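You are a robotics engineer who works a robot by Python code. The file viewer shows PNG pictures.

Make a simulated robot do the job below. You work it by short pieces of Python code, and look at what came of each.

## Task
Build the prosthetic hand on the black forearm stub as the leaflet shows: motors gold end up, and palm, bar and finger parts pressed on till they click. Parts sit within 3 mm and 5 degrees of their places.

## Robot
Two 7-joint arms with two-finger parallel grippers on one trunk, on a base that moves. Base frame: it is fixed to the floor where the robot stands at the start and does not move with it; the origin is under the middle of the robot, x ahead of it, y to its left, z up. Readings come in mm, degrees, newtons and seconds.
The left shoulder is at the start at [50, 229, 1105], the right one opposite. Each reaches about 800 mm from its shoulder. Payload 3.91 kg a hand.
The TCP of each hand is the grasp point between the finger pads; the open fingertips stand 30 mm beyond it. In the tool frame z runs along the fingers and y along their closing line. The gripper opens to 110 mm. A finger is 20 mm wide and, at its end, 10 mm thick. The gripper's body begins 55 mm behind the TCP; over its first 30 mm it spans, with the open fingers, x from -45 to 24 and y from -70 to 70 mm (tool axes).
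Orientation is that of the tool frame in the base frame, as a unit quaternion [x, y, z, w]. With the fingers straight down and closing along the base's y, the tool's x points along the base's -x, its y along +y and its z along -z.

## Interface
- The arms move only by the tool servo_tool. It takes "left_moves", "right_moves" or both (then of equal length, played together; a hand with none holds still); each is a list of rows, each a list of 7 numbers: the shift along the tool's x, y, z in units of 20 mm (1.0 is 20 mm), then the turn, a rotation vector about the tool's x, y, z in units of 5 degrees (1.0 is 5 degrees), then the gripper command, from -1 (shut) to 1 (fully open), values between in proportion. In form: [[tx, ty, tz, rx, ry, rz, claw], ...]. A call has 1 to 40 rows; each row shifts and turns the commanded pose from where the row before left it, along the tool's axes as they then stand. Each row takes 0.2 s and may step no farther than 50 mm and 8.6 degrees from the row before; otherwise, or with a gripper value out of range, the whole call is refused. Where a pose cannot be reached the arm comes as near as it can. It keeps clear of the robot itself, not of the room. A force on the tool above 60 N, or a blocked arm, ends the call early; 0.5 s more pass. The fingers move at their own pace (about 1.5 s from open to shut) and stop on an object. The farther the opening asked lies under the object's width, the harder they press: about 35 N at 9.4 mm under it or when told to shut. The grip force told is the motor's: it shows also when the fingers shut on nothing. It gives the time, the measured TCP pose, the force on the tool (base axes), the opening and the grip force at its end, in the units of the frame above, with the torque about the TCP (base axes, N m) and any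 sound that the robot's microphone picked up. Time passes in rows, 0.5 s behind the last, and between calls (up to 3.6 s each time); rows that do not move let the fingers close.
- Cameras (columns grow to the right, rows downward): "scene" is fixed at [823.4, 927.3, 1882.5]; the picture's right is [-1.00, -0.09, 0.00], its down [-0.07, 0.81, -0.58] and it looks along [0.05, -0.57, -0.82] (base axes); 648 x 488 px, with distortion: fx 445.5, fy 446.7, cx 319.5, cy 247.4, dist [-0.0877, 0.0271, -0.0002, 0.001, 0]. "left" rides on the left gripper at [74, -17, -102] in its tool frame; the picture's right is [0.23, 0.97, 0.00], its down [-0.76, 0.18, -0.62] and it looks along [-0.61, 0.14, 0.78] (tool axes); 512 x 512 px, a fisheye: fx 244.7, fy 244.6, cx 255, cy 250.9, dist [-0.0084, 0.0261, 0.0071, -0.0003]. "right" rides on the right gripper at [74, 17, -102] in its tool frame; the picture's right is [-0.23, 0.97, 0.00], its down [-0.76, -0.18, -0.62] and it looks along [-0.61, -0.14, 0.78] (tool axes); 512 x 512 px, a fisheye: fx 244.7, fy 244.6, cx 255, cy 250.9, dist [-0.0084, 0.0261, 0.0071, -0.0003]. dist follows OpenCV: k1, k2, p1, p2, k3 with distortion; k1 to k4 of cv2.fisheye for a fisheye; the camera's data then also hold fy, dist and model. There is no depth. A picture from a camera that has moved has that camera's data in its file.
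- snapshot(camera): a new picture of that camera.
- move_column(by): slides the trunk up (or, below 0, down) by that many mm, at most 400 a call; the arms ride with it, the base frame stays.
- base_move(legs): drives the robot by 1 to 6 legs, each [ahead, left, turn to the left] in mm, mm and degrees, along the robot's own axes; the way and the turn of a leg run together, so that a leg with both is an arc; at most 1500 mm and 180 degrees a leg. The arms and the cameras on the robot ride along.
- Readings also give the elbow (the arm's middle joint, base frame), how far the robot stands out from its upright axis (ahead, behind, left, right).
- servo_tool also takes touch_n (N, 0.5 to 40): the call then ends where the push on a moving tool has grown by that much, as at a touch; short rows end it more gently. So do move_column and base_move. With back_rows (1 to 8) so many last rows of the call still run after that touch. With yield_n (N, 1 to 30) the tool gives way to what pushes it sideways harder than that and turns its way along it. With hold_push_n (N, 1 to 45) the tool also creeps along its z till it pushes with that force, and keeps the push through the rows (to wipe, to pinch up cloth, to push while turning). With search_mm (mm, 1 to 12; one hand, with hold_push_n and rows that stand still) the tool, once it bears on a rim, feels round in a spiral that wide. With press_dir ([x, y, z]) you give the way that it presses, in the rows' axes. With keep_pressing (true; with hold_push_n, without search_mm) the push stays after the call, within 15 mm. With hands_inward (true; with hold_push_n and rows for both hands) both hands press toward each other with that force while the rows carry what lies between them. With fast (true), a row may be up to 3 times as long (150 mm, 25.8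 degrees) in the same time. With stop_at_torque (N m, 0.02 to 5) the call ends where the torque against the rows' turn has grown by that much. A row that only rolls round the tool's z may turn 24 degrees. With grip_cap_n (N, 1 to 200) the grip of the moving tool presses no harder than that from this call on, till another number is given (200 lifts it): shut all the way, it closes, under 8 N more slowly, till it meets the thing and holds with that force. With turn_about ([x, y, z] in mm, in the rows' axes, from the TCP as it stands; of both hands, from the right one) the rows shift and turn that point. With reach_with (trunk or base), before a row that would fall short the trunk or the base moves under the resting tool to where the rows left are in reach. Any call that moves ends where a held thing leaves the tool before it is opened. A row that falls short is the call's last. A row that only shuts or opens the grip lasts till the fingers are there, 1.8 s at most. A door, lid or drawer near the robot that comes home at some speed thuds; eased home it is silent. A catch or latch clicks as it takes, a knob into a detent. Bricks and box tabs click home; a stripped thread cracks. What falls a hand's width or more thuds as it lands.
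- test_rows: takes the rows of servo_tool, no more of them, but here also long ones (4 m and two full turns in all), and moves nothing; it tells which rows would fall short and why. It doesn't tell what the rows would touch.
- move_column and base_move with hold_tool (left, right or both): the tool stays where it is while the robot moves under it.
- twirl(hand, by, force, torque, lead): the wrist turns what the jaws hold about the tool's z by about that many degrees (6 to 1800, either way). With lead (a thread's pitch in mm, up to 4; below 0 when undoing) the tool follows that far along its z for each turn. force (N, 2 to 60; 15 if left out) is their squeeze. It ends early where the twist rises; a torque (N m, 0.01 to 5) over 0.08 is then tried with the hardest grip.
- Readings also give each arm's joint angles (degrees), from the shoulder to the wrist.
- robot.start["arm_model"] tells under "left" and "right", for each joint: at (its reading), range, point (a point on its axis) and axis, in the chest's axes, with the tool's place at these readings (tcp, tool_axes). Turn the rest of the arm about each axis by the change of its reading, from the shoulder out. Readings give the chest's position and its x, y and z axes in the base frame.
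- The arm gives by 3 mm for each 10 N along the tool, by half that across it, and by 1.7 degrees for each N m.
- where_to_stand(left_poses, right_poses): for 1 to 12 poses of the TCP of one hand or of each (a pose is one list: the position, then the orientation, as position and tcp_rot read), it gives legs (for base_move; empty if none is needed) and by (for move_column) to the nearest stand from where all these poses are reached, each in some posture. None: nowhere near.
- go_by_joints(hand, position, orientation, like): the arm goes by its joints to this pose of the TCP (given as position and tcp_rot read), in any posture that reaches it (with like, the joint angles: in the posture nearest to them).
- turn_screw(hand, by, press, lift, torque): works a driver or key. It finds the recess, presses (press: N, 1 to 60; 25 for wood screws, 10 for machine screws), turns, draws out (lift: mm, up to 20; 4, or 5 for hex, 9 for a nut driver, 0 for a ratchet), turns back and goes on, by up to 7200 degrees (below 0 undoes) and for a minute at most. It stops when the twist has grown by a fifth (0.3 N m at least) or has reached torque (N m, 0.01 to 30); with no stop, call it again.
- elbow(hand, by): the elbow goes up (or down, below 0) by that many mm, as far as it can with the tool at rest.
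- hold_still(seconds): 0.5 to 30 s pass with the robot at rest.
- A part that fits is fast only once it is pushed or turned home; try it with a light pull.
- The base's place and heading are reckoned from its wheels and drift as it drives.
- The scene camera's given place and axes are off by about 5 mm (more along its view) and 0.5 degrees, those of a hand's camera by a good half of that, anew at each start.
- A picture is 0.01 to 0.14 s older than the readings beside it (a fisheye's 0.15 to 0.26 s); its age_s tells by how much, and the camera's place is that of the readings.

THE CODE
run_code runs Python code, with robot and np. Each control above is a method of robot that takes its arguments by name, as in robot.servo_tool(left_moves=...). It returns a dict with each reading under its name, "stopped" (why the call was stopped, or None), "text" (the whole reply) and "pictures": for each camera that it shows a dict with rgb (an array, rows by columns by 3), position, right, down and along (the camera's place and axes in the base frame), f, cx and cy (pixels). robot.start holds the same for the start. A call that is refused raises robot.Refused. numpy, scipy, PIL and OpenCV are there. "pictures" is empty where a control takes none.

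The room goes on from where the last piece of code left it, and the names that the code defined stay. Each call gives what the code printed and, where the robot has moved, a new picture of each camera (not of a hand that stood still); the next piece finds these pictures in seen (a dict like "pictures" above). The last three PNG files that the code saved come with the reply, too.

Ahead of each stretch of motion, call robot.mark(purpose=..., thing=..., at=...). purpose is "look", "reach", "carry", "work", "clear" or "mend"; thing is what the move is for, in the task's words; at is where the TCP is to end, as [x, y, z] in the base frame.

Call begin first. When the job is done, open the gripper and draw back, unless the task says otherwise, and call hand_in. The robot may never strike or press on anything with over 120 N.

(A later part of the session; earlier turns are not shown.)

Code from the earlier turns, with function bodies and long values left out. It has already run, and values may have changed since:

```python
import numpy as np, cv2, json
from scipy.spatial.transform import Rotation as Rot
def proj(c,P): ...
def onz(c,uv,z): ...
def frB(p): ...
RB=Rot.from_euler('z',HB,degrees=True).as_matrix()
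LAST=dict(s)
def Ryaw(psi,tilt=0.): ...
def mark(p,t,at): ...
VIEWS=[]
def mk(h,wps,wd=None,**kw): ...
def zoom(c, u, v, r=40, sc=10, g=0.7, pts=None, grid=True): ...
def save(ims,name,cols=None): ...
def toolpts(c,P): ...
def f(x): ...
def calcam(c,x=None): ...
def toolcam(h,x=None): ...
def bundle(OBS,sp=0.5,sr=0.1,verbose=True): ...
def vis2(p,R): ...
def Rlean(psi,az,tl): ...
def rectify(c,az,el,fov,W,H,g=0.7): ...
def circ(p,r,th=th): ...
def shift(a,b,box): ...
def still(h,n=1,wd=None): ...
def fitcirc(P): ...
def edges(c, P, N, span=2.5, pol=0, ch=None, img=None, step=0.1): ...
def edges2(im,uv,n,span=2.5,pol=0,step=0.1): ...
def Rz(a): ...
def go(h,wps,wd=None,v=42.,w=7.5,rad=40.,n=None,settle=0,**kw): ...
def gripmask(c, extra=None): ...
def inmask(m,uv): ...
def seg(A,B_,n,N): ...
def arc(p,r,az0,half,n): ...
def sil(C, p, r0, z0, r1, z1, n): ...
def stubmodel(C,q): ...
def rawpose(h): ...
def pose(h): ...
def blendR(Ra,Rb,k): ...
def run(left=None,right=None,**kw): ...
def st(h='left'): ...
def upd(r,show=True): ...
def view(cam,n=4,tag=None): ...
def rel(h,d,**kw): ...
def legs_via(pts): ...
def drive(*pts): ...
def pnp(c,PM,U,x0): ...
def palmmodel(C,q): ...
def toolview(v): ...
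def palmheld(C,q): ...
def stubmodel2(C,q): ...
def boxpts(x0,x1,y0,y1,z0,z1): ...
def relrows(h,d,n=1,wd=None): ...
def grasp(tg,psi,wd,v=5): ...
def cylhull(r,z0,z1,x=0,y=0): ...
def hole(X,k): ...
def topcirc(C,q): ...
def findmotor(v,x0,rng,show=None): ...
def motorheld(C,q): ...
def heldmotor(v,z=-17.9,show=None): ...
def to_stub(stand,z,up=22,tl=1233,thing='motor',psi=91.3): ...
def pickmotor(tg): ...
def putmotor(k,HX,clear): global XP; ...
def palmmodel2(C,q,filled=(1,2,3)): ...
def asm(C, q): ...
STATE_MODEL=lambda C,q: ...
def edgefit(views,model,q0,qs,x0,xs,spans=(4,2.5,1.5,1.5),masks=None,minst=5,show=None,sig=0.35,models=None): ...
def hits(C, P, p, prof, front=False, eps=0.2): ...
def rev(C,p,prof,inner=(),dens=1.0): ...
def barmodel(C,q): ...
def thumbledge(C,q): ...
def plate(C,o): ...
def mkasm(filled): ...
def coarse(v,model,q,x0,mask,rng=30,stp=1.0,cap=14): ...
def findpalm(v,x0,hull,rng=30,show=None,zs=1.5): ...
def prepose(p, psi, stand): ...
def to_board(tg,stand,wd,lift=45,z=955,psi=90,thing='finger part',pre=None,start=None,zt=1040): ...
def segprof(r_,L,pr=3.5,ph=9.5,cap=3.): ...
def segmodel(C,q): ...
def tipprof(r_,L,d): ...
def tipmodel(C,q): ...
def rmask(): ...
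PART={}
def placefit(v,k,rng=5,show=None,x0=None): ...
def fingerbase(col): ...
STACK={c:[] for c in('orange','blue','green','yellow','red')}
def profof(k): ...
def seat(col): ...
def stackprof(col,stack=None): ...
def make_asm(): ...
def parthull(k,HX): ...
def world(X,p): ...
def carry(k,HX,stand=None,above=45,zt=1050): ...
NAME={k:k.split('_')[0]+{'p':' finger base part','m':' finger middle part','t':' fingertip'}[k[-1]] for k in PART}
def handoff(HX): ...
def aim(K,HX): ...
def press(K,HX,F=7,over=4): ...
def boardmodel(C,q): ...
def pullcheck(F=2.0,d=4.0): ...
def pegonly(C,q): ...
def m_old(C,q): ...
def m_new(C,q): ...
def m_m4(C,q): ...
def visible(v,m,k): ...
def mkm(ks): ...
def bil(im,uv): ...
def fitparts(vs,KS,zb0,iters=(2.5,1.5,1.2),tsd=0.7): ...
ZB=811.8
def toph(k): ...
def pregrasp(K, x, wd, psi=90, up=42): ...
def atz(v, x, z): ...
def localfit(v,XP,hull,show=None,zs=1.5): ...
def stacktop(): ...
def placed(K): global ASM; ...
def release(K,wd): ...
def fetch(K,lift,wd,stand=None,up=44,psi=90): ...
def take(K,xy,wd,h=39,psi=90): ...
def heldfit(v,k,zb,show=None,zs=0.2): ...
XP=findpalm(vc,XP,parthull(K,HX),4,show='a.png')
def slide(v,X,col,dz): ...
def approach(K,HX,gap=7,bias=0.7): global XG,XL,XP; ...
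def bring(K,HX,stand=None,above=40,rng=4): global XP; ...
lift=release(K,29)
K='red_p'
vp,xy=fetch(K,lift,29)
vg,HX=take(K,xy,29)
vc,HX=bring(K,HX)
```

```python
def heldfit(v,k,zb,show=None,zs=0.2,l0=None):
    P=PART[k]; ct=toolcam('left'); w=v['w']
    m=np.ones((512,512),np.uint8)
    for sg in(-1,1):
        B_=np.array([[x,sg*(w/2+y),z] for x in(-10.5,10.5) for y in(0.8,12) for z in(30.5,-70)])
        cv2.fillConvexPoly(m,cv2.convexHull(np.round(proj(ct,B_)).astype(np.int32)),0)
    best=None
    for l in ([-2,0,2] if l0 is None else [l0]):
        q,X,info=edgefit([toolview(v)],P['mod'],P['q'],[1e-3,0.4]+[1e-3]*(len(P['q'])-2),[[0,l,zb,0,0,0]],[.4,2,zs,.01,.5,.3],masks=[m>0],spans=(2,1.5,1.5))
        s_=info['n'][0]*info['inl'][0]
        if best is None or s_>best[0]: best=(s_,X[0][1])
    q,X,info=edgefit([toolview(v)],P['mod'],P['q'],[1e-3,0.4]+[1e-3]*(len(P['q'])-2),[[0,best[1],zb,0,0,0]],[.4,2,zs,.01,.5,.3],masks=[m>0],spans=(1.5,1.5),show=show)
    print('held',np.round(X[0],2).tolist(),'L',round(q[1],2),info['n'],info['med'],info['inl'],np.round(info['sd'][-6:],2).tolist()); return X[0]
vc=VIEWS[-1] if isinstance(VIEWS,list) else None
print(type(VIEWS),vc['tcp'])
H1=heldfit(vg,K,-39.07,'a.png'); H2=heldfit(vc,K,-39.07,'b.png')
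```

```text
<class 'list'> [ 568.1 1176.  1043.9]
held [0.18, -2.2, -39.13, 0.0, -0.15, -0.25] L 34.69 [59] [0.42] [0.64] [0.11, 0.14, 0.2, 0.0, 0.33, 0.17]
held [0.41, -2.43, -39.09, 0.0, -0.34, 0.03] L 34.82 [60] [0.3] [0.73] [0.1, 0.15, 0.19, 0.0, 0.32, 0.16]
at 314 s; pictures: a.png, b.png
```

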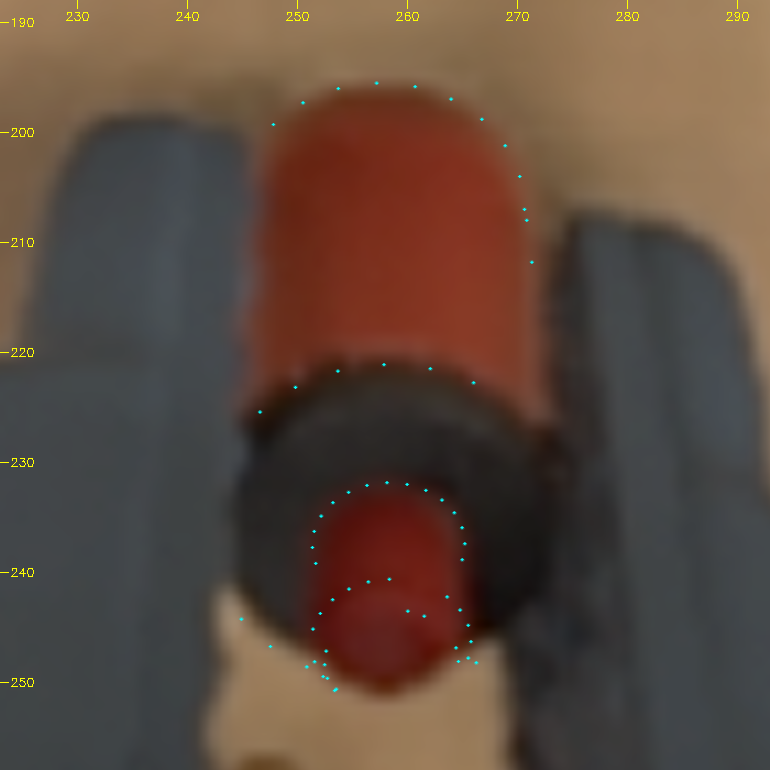

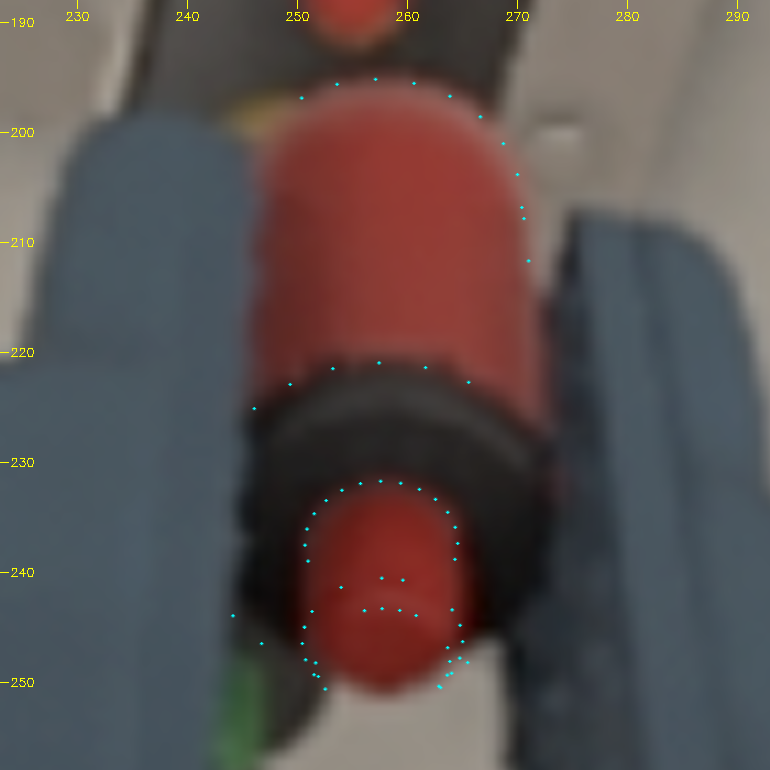

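```python
HX=(H1+H2)/2; XP=findpalm(vc,XP,parthull(K,HX),4)
def bring(K,HX,stand=None,above=40,rng=4):
    global XP,vc
    zt=max(1050,stacktop()+12-HX[2]) 
    vc=carry(K,HX,stand=stand,above=above,zt=zt)
    if LAST['stopped']: raise RuntimeError('stopped')
    X=findpalm(vc,XP,parthull(K,HX),rng,show='b.png'); H2=heldfit(vc,K,HX[2])
    if np.linalg.norm(X[:2]-XP[:2])>rng+1 or np.linalg.norm(H2[:2]-HX[:2])>1.2: raise RuntimeError('look first')
    XP=X; return vc,(HX+H2)/2
va,d=approach(K,HX,bias=1.0)
```

```text
palm [566.88, 1210.57, 937.88, 2.51, 0.03, 0.02] (5.1, 2.4) [260] [0.3] [0.85] [0.08, 0.09, 0.36, 0.07]
>> stops so far: 2, the hardest at 64 N
left read [ 567.  1180.  1010.4] est [ 568.  1179.9 1011. ] yaw 92.7 zax [-0.2 -0.2] F [-0.8  0.2 -0.4] T [ 12. -16. -10.] w 17.0 g 35.7
   q [89.4, 139.8, -90.3, 74.7, -89.4, 89.6, -114.1] base [173.1 569.6 -37.7] chest z 1201.0 t 315.7
palm [566.46, 1209.92, 936.36, 2.19, -0.0, -0.07] (4.7, 0) [232] [0.29] [0.81] [0.06, 0.08, 0.3, 0.05]
local [566.57, 1209.23, 937.64, 2.78, 0.02, -0.04] [41] [0.19] [0.78] [0.14, 0.27, 0.61, 0.18]
seat local/global [ 568.7 1175.8  956.5] [ 568.4 1175.8  956.5]
corr [  0.4  -1.8 -15.4]
at 316 s; pictures: scene, left, a.png
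```

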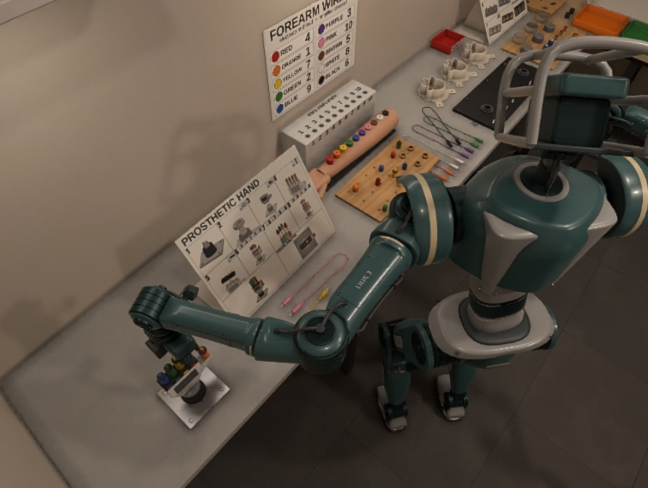

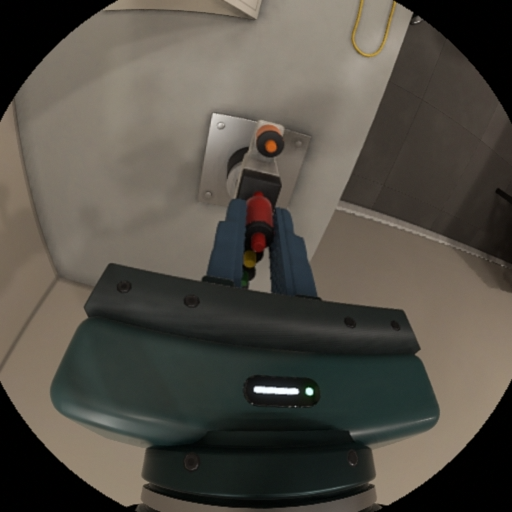

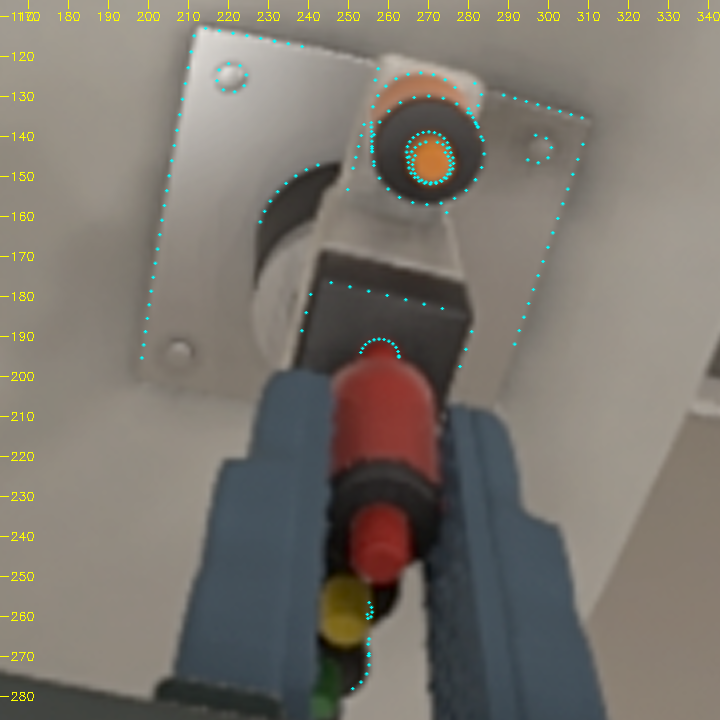

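```python
XP[1]+=0.2
ok=press(K,HX); print('snap',ok)
if ok: held=pullcheck()
```

```text
>> heard: snap | stops so far: 2, the hardest at 64 N | stopped in row 9 (left hand): the force on the tool changed by as much as was asked; the commanded pose now lies on the row's line, as far along as the tool got
left read [ 567.9 1179.   997.3] est [ 567.9 1179.   997.3] yaw 92.9 zax [-0.3 -0.1] F [-2.5 -1.5  3. ] T [ 24.  17. -10.] w 17.0 g 35.0
   q [90.4, 139.7, -92.6, 75.0, -89.7, 87.9, -113.9] base [173.1 569.6 -37.7] chest z 1201.6 t 318.0
height over seat 1.7
snap True
>> stops so far: 2, the hardest at 64 N | stopped in row 9 (left hand): the force on the tool changed by as much as was asked; the commanded pose now lies on the row's line, as far along as the tool got
pull: F before [-2.5 -1.5  3. ] after [-1.1  0.   0.6] dz read 0.0 holds
at 320 s; pictures: scene, left
```

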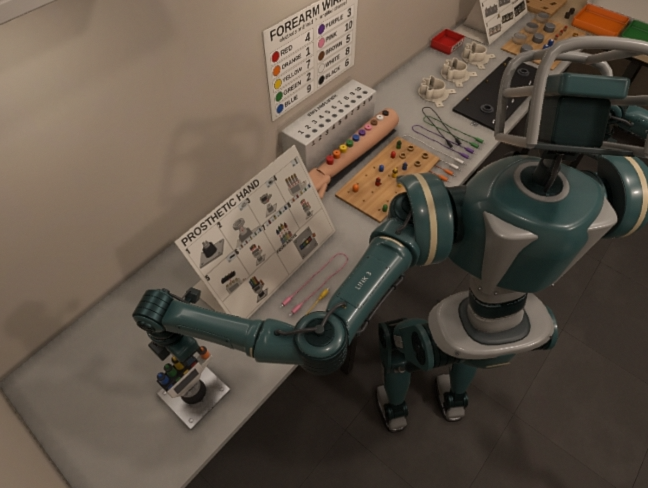

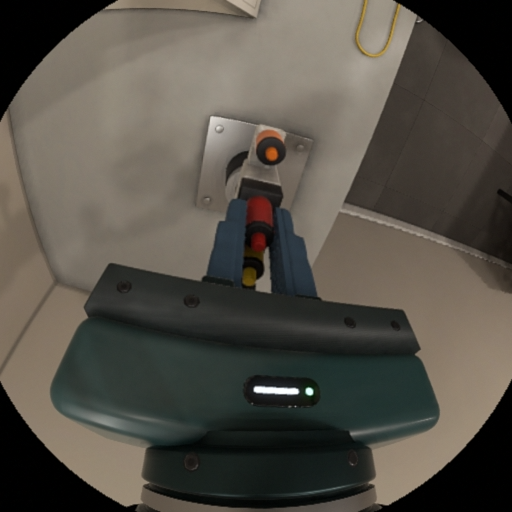

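```python
PART[K]['q'][1]=34.9
placed(K)
def testto(k,psi=90,z=None):
    p,R=pose('left'); xy=PART[k]['pos']; end=np.array([xy[0],xy[1],ZB+39 if z is None else z])
    wps=[(p+[0,0,70],None),([665,790,1045],None),([min(end[0],675),max(end[1]+40,min(560,end[1]+130)),1015],Ryaw(psi)),(end+[0,0,70],Ryaw(psi)),(end,Ryaw(psi))]
    rows=mk('left',wps,rad=80)
    return robot.test_rows(left_moves=rows[:40])['text'],len(rows)
for k in ['blue_m','green_m','yellow_m','red_t','blue_t','orange_t']:
    print(k,PART[k]['pos'],testto(k))
def qB(psi): return Rot.from_matrix(RB@Ryaw(psi)).as_quat().tolist()
for k in ['blue_m','green_m','red_t']:
    xy=PART[k]['pos']; P=[list(map(float,frB([xy[0],xy[1],z])))+qB(90) for z in(851,900)]
    r=robot.where_to_stand(left_poses=P); print(k,r.get('text'))
print(robot.start['arm_model']['left'])
```

```text
blue_m [643.1 254.5] ('every row is in reach', 28)
green_m [718.3 181.7] ('left hand would fall short: row 27, 28, 29 (row 27: the arm is stretched; short by 26.0 mm and 0.0 degrees; no clear posture reaches the last pose from here; it does with the base 100.0 mm ahead and 0.0 to the left and the trunk moved by -150.0; with reach_with the robot looks for a place from which the rows are in reach)', 30)
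yellow_m [646.5 305.8] ('every row is in reach', 27)
red_t [705.9 236.1] ('left hand would fall short: row 27, 28 (row 27: the arm is stretched; short by 10.0 mm and 0.0 degrees; the last pose is in reach with the trunk moved by -50.0 mm; with reach_with the robot looks for a place from which the rows are in reach)', 28)
blue_t [695.4 314.2] ('every row is in reach', 26)
orange_t [701.2 441.1] ('every row is in reach', 23)
blue_m legs: [[75.0, -75.0, 0.0]]
by: 0.0
green_m legs: [[150.0, -75.0, 0.0]]
by: -100.0
red_t legs: [[75.0, -75.0, 0.0], [0.0, 0.0, -15.0]]
by: 0.0
{'at': [102.27, 29.87, -86.92, 97.01, -78.22, 97.73, -111.75], 'range': [[-66.0, 170.0], [-23.0, 147.0], [-147.0, 147.0], [2.0, 144.0], [-164.0, 164.0], [-115.0, 115.0], [-172.0, 172.0]], 'point': [[50.0, 164.6, 0.0], [50.0, 229.0, 0.0], [128.8, 275.3, 17.1], [322.2, 366.1, 60.3], [375.4, 285.5, 77.2], [450.5, 97.8, 104.7], [450.5, 97.8, 49.7]], 'axis': [[0.0, -1.0, 0.0], [-0.2125, 0.0, 0.9772], [-0.8473, -0.4981, -0.1842], [0.2383, -0.0465, -0.9701], [-0.3677, 0.9202, -0.1345], [0.9286, 0.3711, -0.0001], [0.0001, 0.0001, 1.0]], 'slides': [False, False, False, False, False, False, False], 'tcp': [450.4, 97.8, -85.3], 'tool_axes': [[-1.0, -0.0005, 0.0001], [-0.0005, 1.0, -0.0001], [-0.0001, -0.0001, -1.0]]}
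at 320 s; pictures: scene
```

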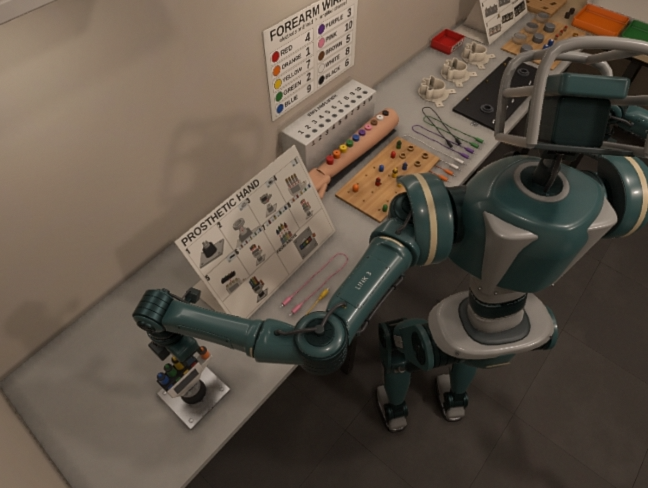

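```python
STAND=(195.,515.,-38.)
# reach check for the new stand, expressed as poses seen from here
def testpose(pts,stand):
    p,R=pose('left'); wps=[(p+[0,0,70],None)]
    for e in pts:
        e2,ps=prepose(e,90,stand); wps.append((e2,Ryaw(ps)))
    rows=mk('left',wps,rad=5,v=120,w=20)
    return robot.test_rows(left_moves=rows[:40])['text'],len(rows)
print(testpose([[565,1243,1120],[565,1243,1020],[568,1141,1100],[568,1141,975]],STAND))
print(testpose([[665,790,1060],[675,400,1015],[718,182,920],[718,182,849]],STAND))
```

```text
('every row is in reach', 7)
('every row is in reach', 11)
at 320 s; pictures: scene
```

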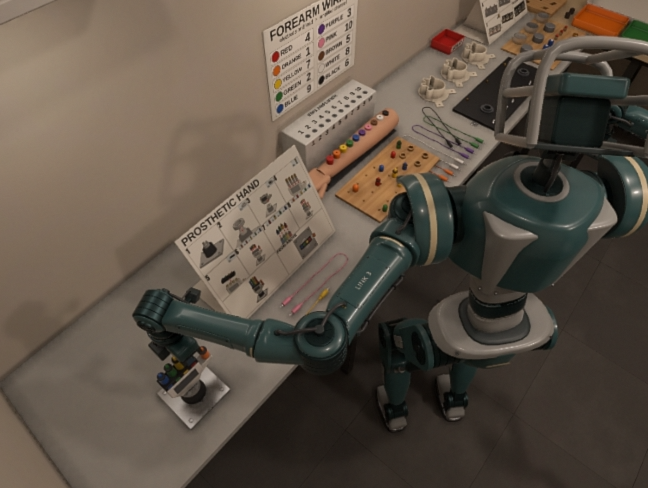

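```python
lift=release(K,28); K='blue_m'
vp,xy=fetch(K,lift,28,stand=STAND)
```

```text
>> stops so far: 2, the hardest at 64 N
open 28.1 lift 44.9
rows 29
>> stops so far: 2, the hardest at 64 N
left read [623.9 310.9 909.3] est [623.  311.3 908.8] yaw 90.5 zax [ 0.4 -0.1] F [-1.2 -0.5 -0.3] T [  8.   6. -10.] w 28.1 g 0.1
   q [73.9, 19.9, -84.1, 77.9, -105.2, 87.0, 6.2] base [173.1 569.6 -37.7] chest z 1201.8 t 327.0
>> stops so far: 2, the hardest at 64 N
drive [[50.8, -29.7, -0.3]] -> [191.4 514.6 -38.5] [599.0, 295.0, 381.0, 602.0]
left read [645.9 254.4 909.1] est [645.9 254.4 909.1] yaw 90.4 zax [ 0.4 -0.1] F [-0.9 -0.1  0.1] T [-27. -31. -50.] w 28.1 g 0.0
   q [73.8, 20.1, -84.1, 78.1, -105.2, 87.0, 6.3] base [191.4 514.6 -38.5] chest z 1201.1 t 328.2
blue_m [643.82, 251.66, 812.03] (11.2, 5.9) [104] [0.22] [0.87]
part [643.8 251.6] off [-2.1 -2.8]
at 328 s; pictures: scene, right, left, a.png
```

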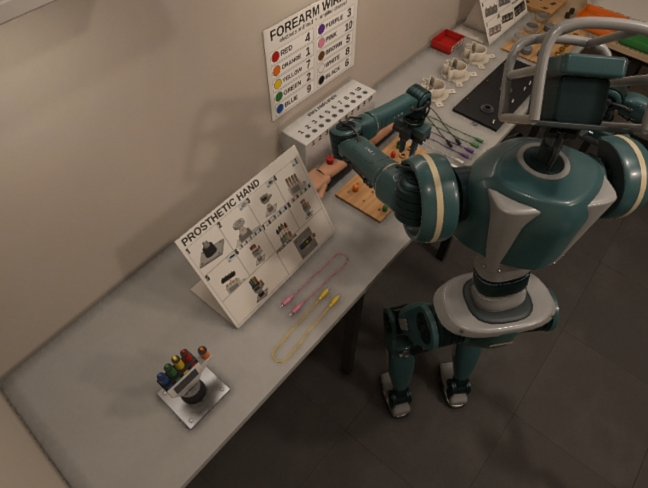

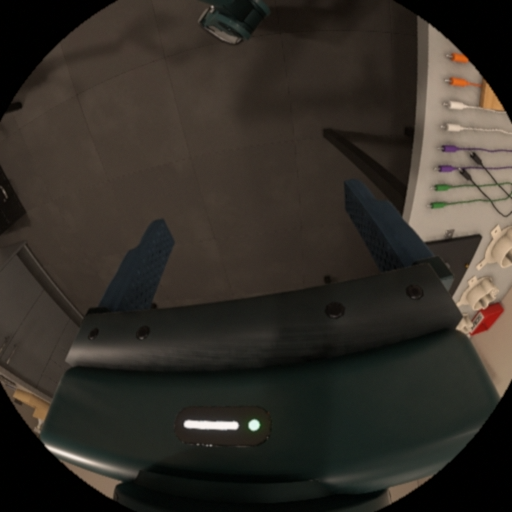

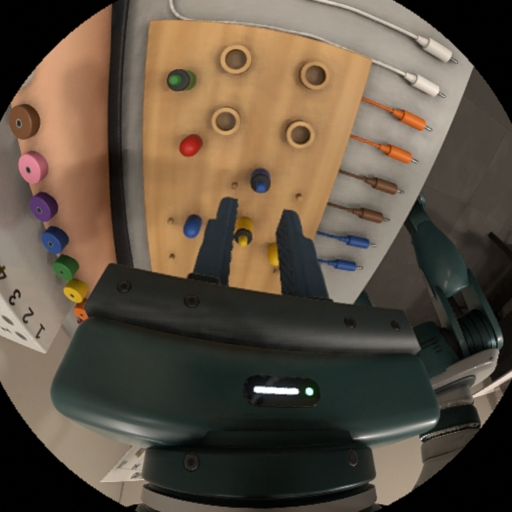

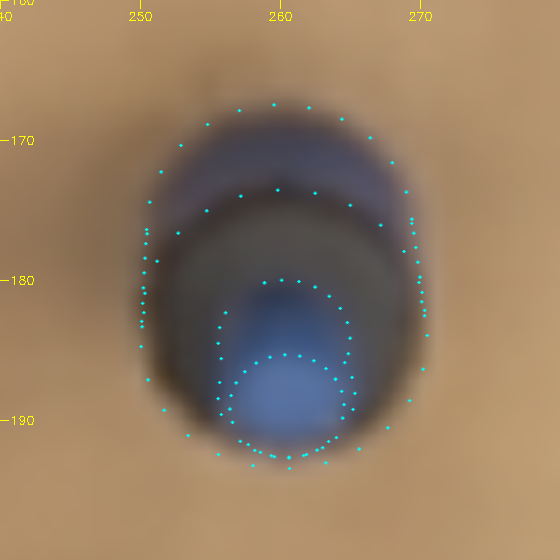

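```python
c=calcam(vp)
for uv in [(235,185),(299,196)]: print(onz(c,np.array(uv,float),ZB+4)-np.r_[xy,ZB])
sh=xy-PART[K]['pos']; print('shift',sh)
for k in ['green_m','red_t','blue_t']:
    x=placefit(vp,k,8,'%s.png'%k); print(k,atz(vp,x,ZB)-PART[k]['pos'])
```

```text
[19.7 11.4  4. ]
[-38.2   8.6   4. ]
shift [ 0.8 -2.9]
green_m [720.0, 180.98, 811.0] (10.4, 6.1) [100] [0.23] [0.94]
green_m [ 1.4 -0.7]
red_t [706.01, 232.79, 810.45] (13.6, 6.1) [46] [0.1] [1.0]
red_t [-0.2 -3.7]
blue_t [696.31, 310.39, 812.03] (7.0, 3.6) [25] [0.09] [1.0]
blue_t [ 1.  -3.7]
at 328 s; pictures: green_m.png, red_t.png, blue_t.png
```

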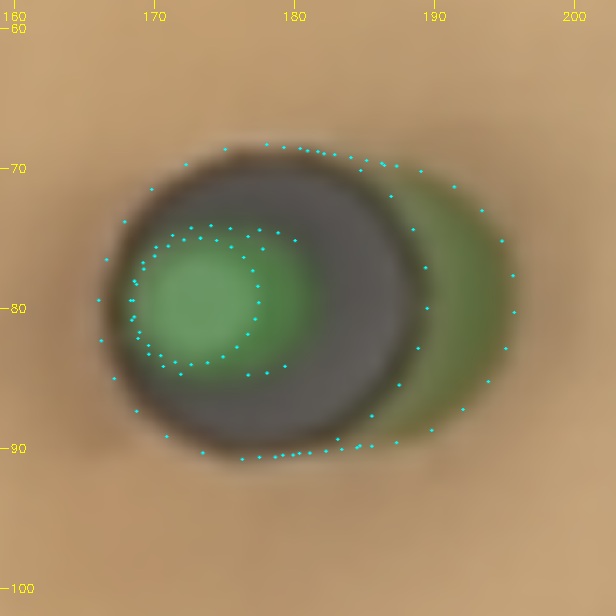

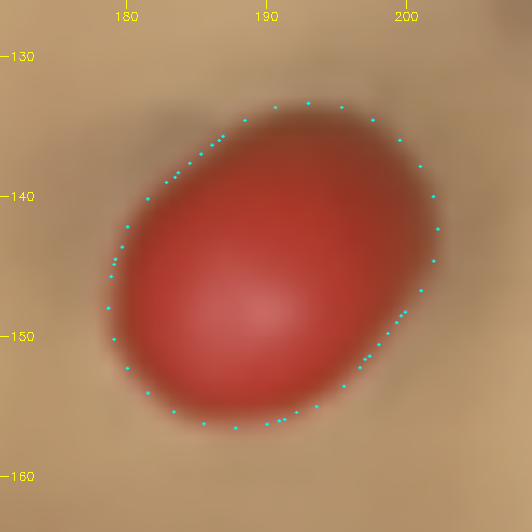

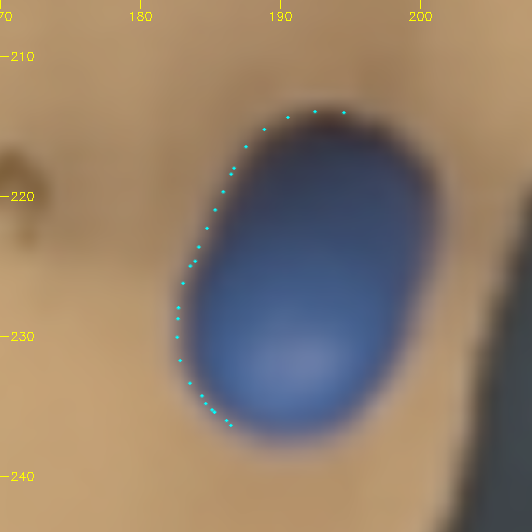

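```python
for k in PART: PART[k]['pos']=PART[k]['pos']+[0.6,-3.2]
PART['green_m']['pos']=np.array([719.7,181.0])
vg,HX=take(K,xy,28,h=37.7)
```

```text
>> stops so far: 2, the hardest at 64 N
left read [644.6 251.3 849.4] est [644.1 251.5 849.5] yaw 90.4 zax [ 0.4 -0.1] F [1.2 0.5 0.3] T [ 8.  6. 30.] w 28.1 g 0.1
   q [68.9, 17.5, -86.8, 72.2, -108.6, 80.8, 4.2] base [191.5 514.3 -38.5] chest z 1201.1 t 331.4
>> stops so far: 2, the hardest at 64 N
left read [644.6 251.3 849.3] est [644.1 251.5 849.4] yaw 90.4 zax [ 0.4 -0.1] F [-0.  -0.3  0. ] T [  6.  -8. -20.] w 15.7 g 35.3
   q [68.9, 17.5, -86.8, 72.2, -108.6, 80.8, 4.2] base [191.5 514.3 -38.5] chest z 1201.1 t 331.9
zb -37.57
held [0.29, 1.98, -37.75, 0.0, 0.87, -0.43] L 17.39 [63] [0.26] [0.83] [0.1, 0.16, 0.19, 0.0, 0.39, 0.23]
at 332 s; pictures: scene, left, a.png
```

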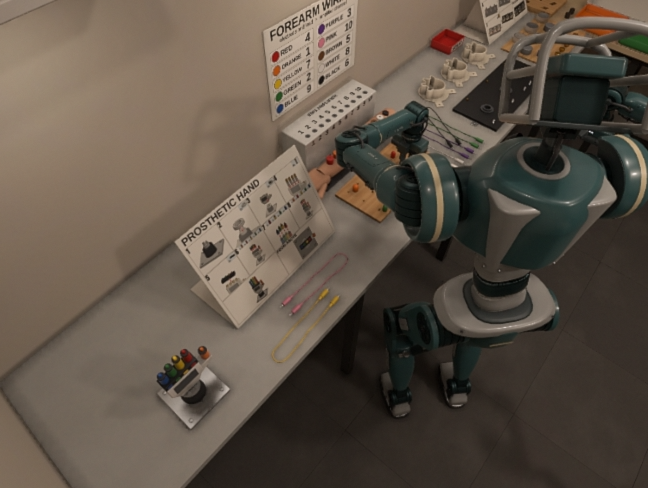

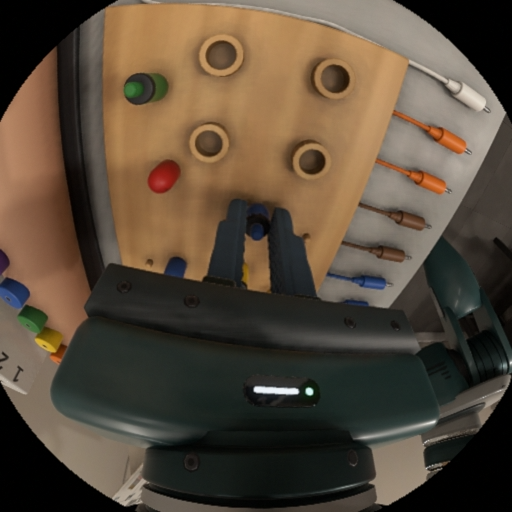

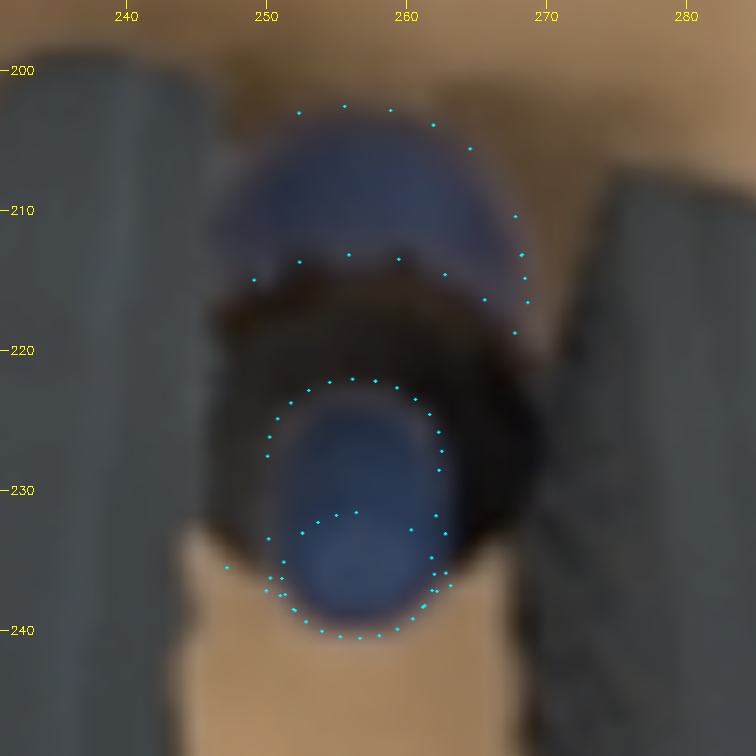

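```python
PART[K]['q'][:2]=8.15,17.6
for k in ['red_m','yellow_m','green_m']: PART[k]['q'][0]=8.2
HX=heldfit(vg,K,-37.6)
XP=XP+[0.6,-3.2,0,0,0,0]
vc,HX=bring(K,HX,rng=14)
XL=localfit(vc,XP,parthull(K,HX),'a.png')
```

```text
held [0.29, 1.92, -37.71, 0.0, 0.51, -0.38] L 17.3 [65] [0.24] [0.8] [0.1, 0.16, 0.19, 0.0, 0.38, 0.22]
>> stops so far: 2, the hardest at 64 N
left read [ 556.5 1237.4 1070.4] est [ 556.5 1237.4 1070.4] yaw 93.2 zax [ 0.2 -0.1] F [-0.9  0.  -0.8] T [ 28.  -5. -40.] w 15.6 g 35.2
   q [79.8, 123.3, -79.8, 24.1, -89.2, 95.7, -147.1] base [191.5 514.3 -38.5] chest z 1199.0 t 338.8
palm [564.85, 1211.27, 938.01, 2.11, 0.19, 0.29] (9.6, 5.9) [598] [0.31] [0.78] [0.03, 0.04, 0.17, 0.03]
held [-0.09, 1.91, -37.78, 0.0, 0.25, 0.4] L 17.16 [67] [0.28] [0.84] [0.08, 0.14, 0.19, 0.0, 0.39, 0.21]
local [565.08, 1210.84, 938.5, 2.17, -0.18, 0.01] [382] [0.37] [0.81] [0.05, 0.09, 0.22, 0.06]
at 339 s; pictures: scene, left, b.png, a.png
```

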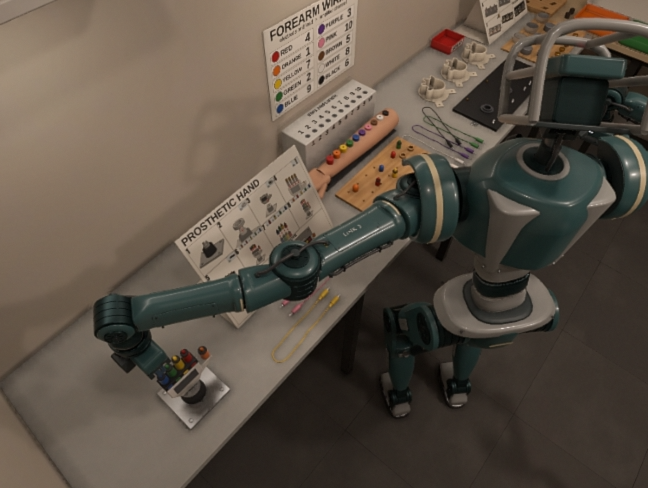

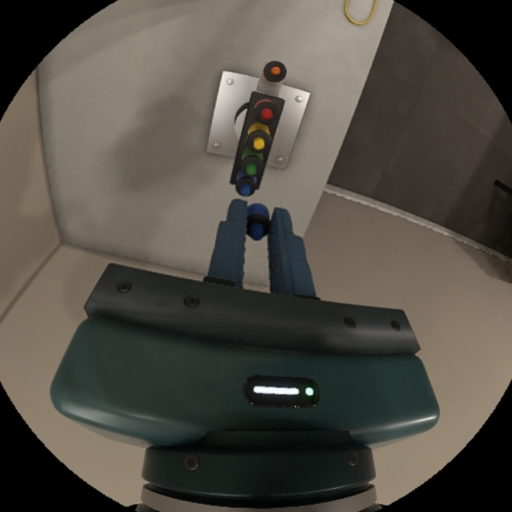

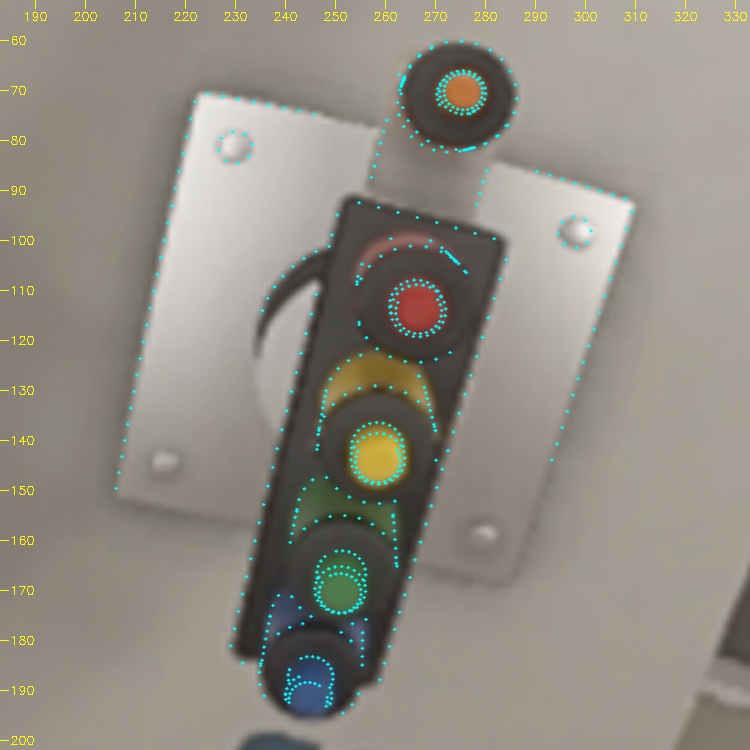

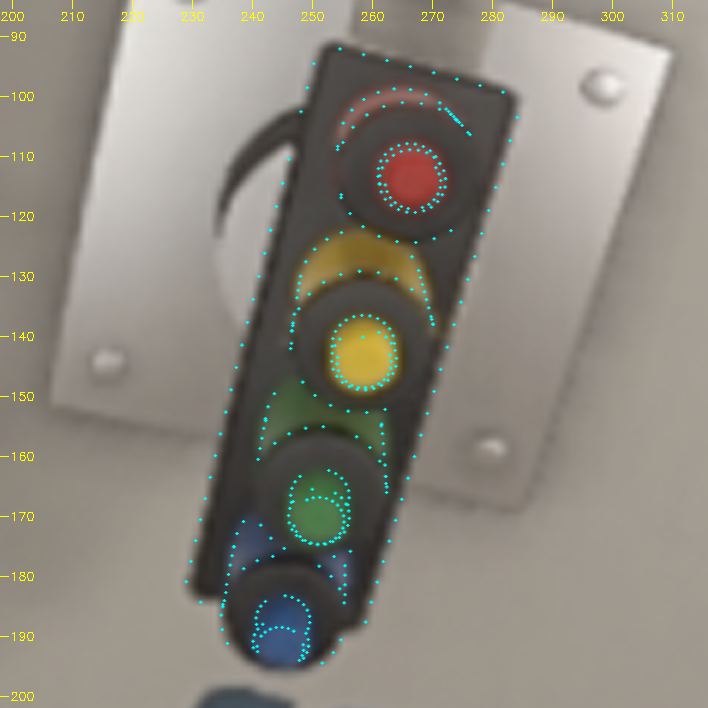

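```python
def refit_top(vs,Xs,hulls,cols,show='a.png'):
    # refine L of the top part of each listed finger, with shared peg radius/height
    ks=[STACK[c][-1][0] for c in cols]; q0=[PART[k]['q'][1] for k in ks]+[3.8,9.0,3.0]
    base=make_asm(); 
    def f(C,q):
        E=base(C,q); n=len(E); E=list(E)
        for i,(c,k) in enumerate(zip(cols,ks)):
            j=n-5+list(STACK).index(c); old=PART[k]['q'].copy(); PART[k]['q'][1]=q[i]; PART[k]['q'][2:]=q[-3:]
            b,pr,inn=stackprof(c); PART[k]['q'][:]=old; e=rev(C,b,pr,inn); E[j]=(e[0],e[1],E[j][2])
        return E
    q,X,info=edgefit(vs,f,q0,[0.7]*len(ks)+[.4,1,.4],[np.r_[x[:4],0,0] for x in Xs],[3,3,1.5,1.5,.2,.2],masks=[gripmask(v,h) for v,h in zip(vs,hulls)],spans=(1.5,1.5,1.2),show=show)
    print(dict(zip(ks,np.round(q,2))),np.round(q[-3:],2),np.round(info['sd'][:len(q)],2),np.round(X,2).tolist(),info['med'],info['inl']); return q,X
q,X=refit_top([vc],[XP],[parthull(K,HX)],['blue','green','yellow','red'])
```

```text
{'blue_p': np.float64(28.17), 'green_p': np.float64(36.04), 'yellow_p': np.float64(40.31), 'red_p': np.float64(35.57)} [4.  9.3 3.5] [0.3 0.3 0.3 0.5 0.  0.3 0.3] [[564.84, 1211.22, 937.19, 2.09, 0.23, 0.29]] [0.29] [0.85]
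at 339 s; pictures: a.png
```

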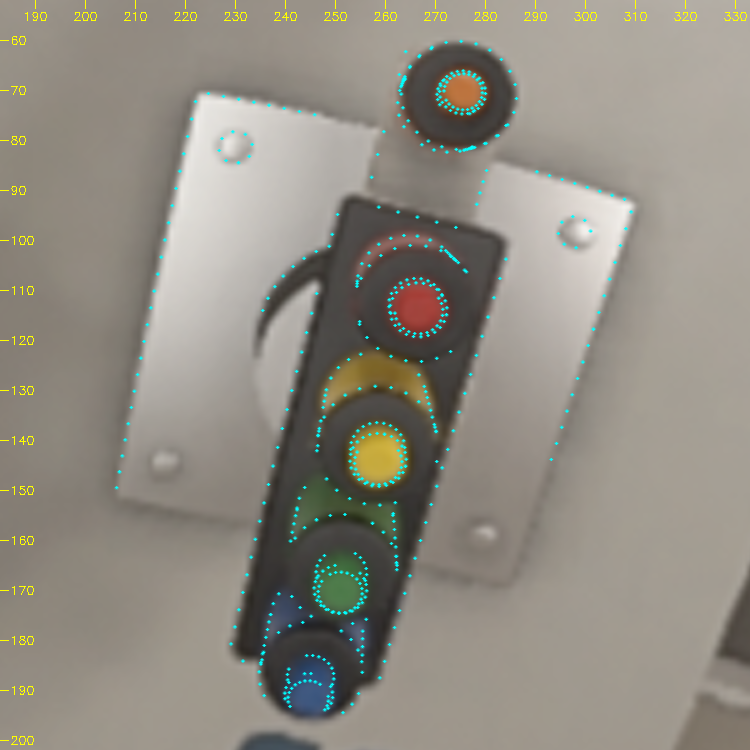

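```python
for c,L in zip(['blue','green','yellow','red'],[27.4,35.2,39.0,34.9]):
    k,b=STACK[c][0]; STACK[c][0]=(k,b+[0,0,0.8]); PART[k]['q'][1]=L; PART[k]['q'][2:]=4.0,9.2,3.3
for k in PART:
    if k.endswith('_m'): PART[k]['q'][2:]=3.9,9.2,3.2
ASM=make_asm()
XP=findpalm(vc,XP,parthull(K,HX),0)
print(aim(K,HX),pose('left')[0])
va,d=approach(K,HX,bias=0.7)
```

```text
palm [564.84, 1211.21, 937.22, 2.1, 0.23, 0.3] None [601] [0.3] [0.8] [0.03, 0.04, 0.17, 0.03]
[ 564.9 1242.1 1021.2] [ 556.5 1237.4 1070.4]
>> stops so far: 2, the hardest at 64 N
left read [ 564.4 1244.1 1036.8] est [ 564.8 1242.8 1037.4] yaw 92.6 zax [ 0.2 -0.1] F [-0.2  0.7  0.2] T [-16. -12.  20.] w 15.6 g 35.1
   q [84.8, 117.1, -83.8, 13.5, -90.7, 92.6, -152.4] base [191.5 514.3 -38.5] chest z 1199.0 t 340.5
palm [564.7, 1209.97, 938.27, 1.9, 0.05, 0.18] (9.3, 0) [560] [0.35] [0.81] [0.03, 0.03, 0.14, 0.03]
local [565.02, 1209.74, 938.7, 2.04, -0.11, -0.16] [352] [0.31] [0.8] [0.05, 0.08, 0.17, 0.06]
seat local/global [ 564.8 1242.4  985.4] [ 564.9 1242.3  985.5]
corr [  0.1  -2.3 -14.2]
at 341 s; pictures: scene, left, a.png
```

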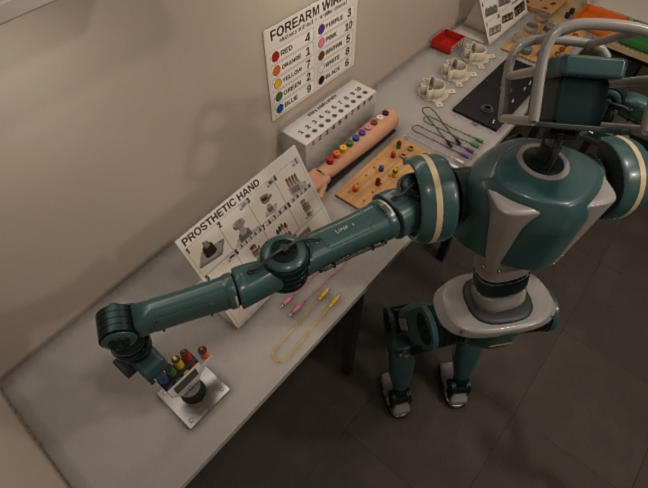

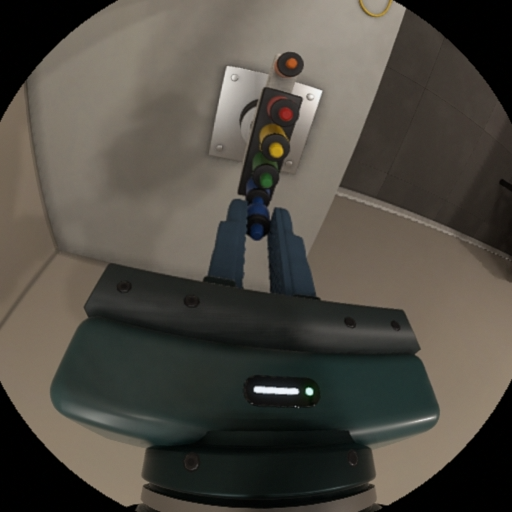

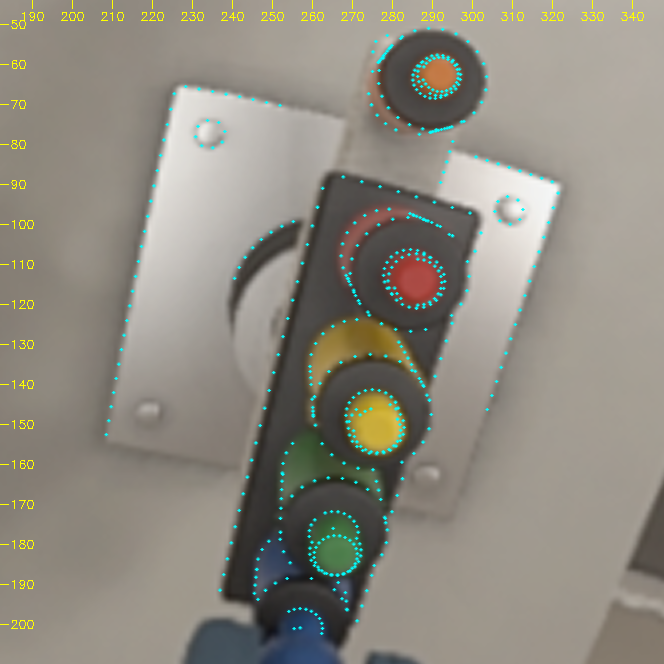

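```python
def press(K,HX,F=7,over=4):
    tg=aim(K,HX); p,R=pose('left'); mark('work',NAME[K],tg)
    d0=float(np.clip(p[2]-tg[2]-9.5-3.8,0.8,2.5))
    r=go('left',[([tg[0],tg[1],p[2]-d0],None),(tg-[0,0,over],None)],v=3,rad=0.8,touch_n=F)
    print('height over seat %.1f'%(rawpose('left')[0][2]-tg[2])); return 'snap' in r['text'] or 'click' in r['text']
ok=press(K,HX); print('snap',ok)
if ok: held=pullcheck()
```

```text
>> heard: snap | stops so far: 2, the hardest at 64 N | stopped in row 9 (left hand): the force on the tool changed by as much as was asked; the commanded pose now lies on the row's line, as far along as the tool got
left read [ 566.2 1240.5 1024.7] est [ 566.2 1240.5 1024.7] yaw 92.6 zax [-0.1 -0.1] F [-1.3 -0.7  3.1] T [-14.  88. -50.] w 15.6 g 35.5
   q [87.8, 119.5, -86.2, 19.1, -91.4, 91.7, -149.5] base [191.5 514.3 -38.5] chest z 1199.0 t 342.8
height over seat 1.6
snap True
>> stops so far: 2, the hardest at 64 N | stopped in row 9 (left hand): the force on the tool changed by as much as was asked; the commanded pose now lies on the row's line, as far along as the tool got
pull: F before [-1.3 -0.7  3.1] after [-1.8 -1.3 -1.2] dz read 0.1 holds
at 345 s; pictures: scene, left
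```

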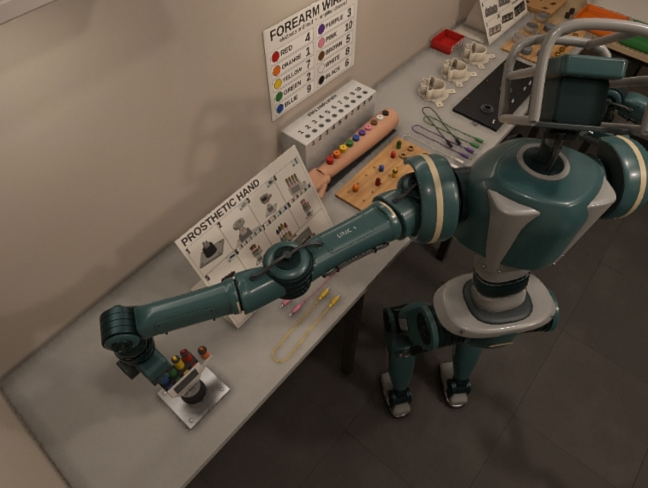

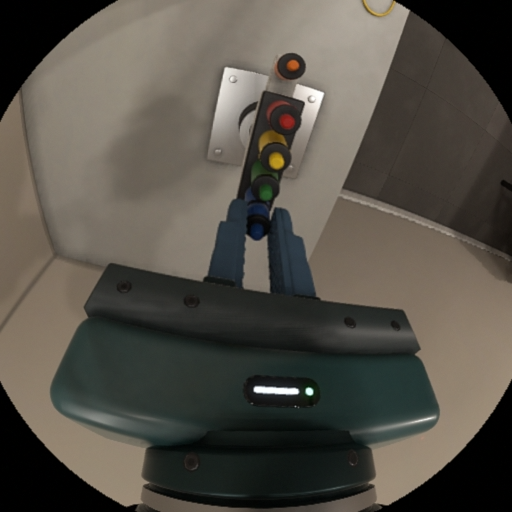

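```python
vs_=view('left',12,'seated'); XS=findpalm(vs_,XP,parthull(K,HX),0,show='b.png'); XL=localfit(vs_,XS,parthull(K,HX))
for X in (XS,XL): print('seat - part bottom',world(X,seat('blue'))-Rz(X[3])@handoff(HX)-vs_['tcp'])
sc_=view('scene',12)
save([zoom(vs_,260,195,36,12,g=0.5),zoom(sc_,185,375,36,12,g=0.7)],'a.png')
```

```text
palm [566.29, 1210.46, 938.22, 2.09, -0.08, 0.2] None [518] [0.31] [0.83] [0.03, 0.03, 0.13, 0.03]
local [566.57, 1210.41, 938.27, 2.23, -0.16, -0.14] [312] [0.31] [0.83] [0.05, 0.09, 0.16, 0.06]
seat - part bottom [-0.1  1.  -2.8]
seat - part bottom [-0.1  1.  -2.8]
at 345 s; pictures: b.png, a.png
```

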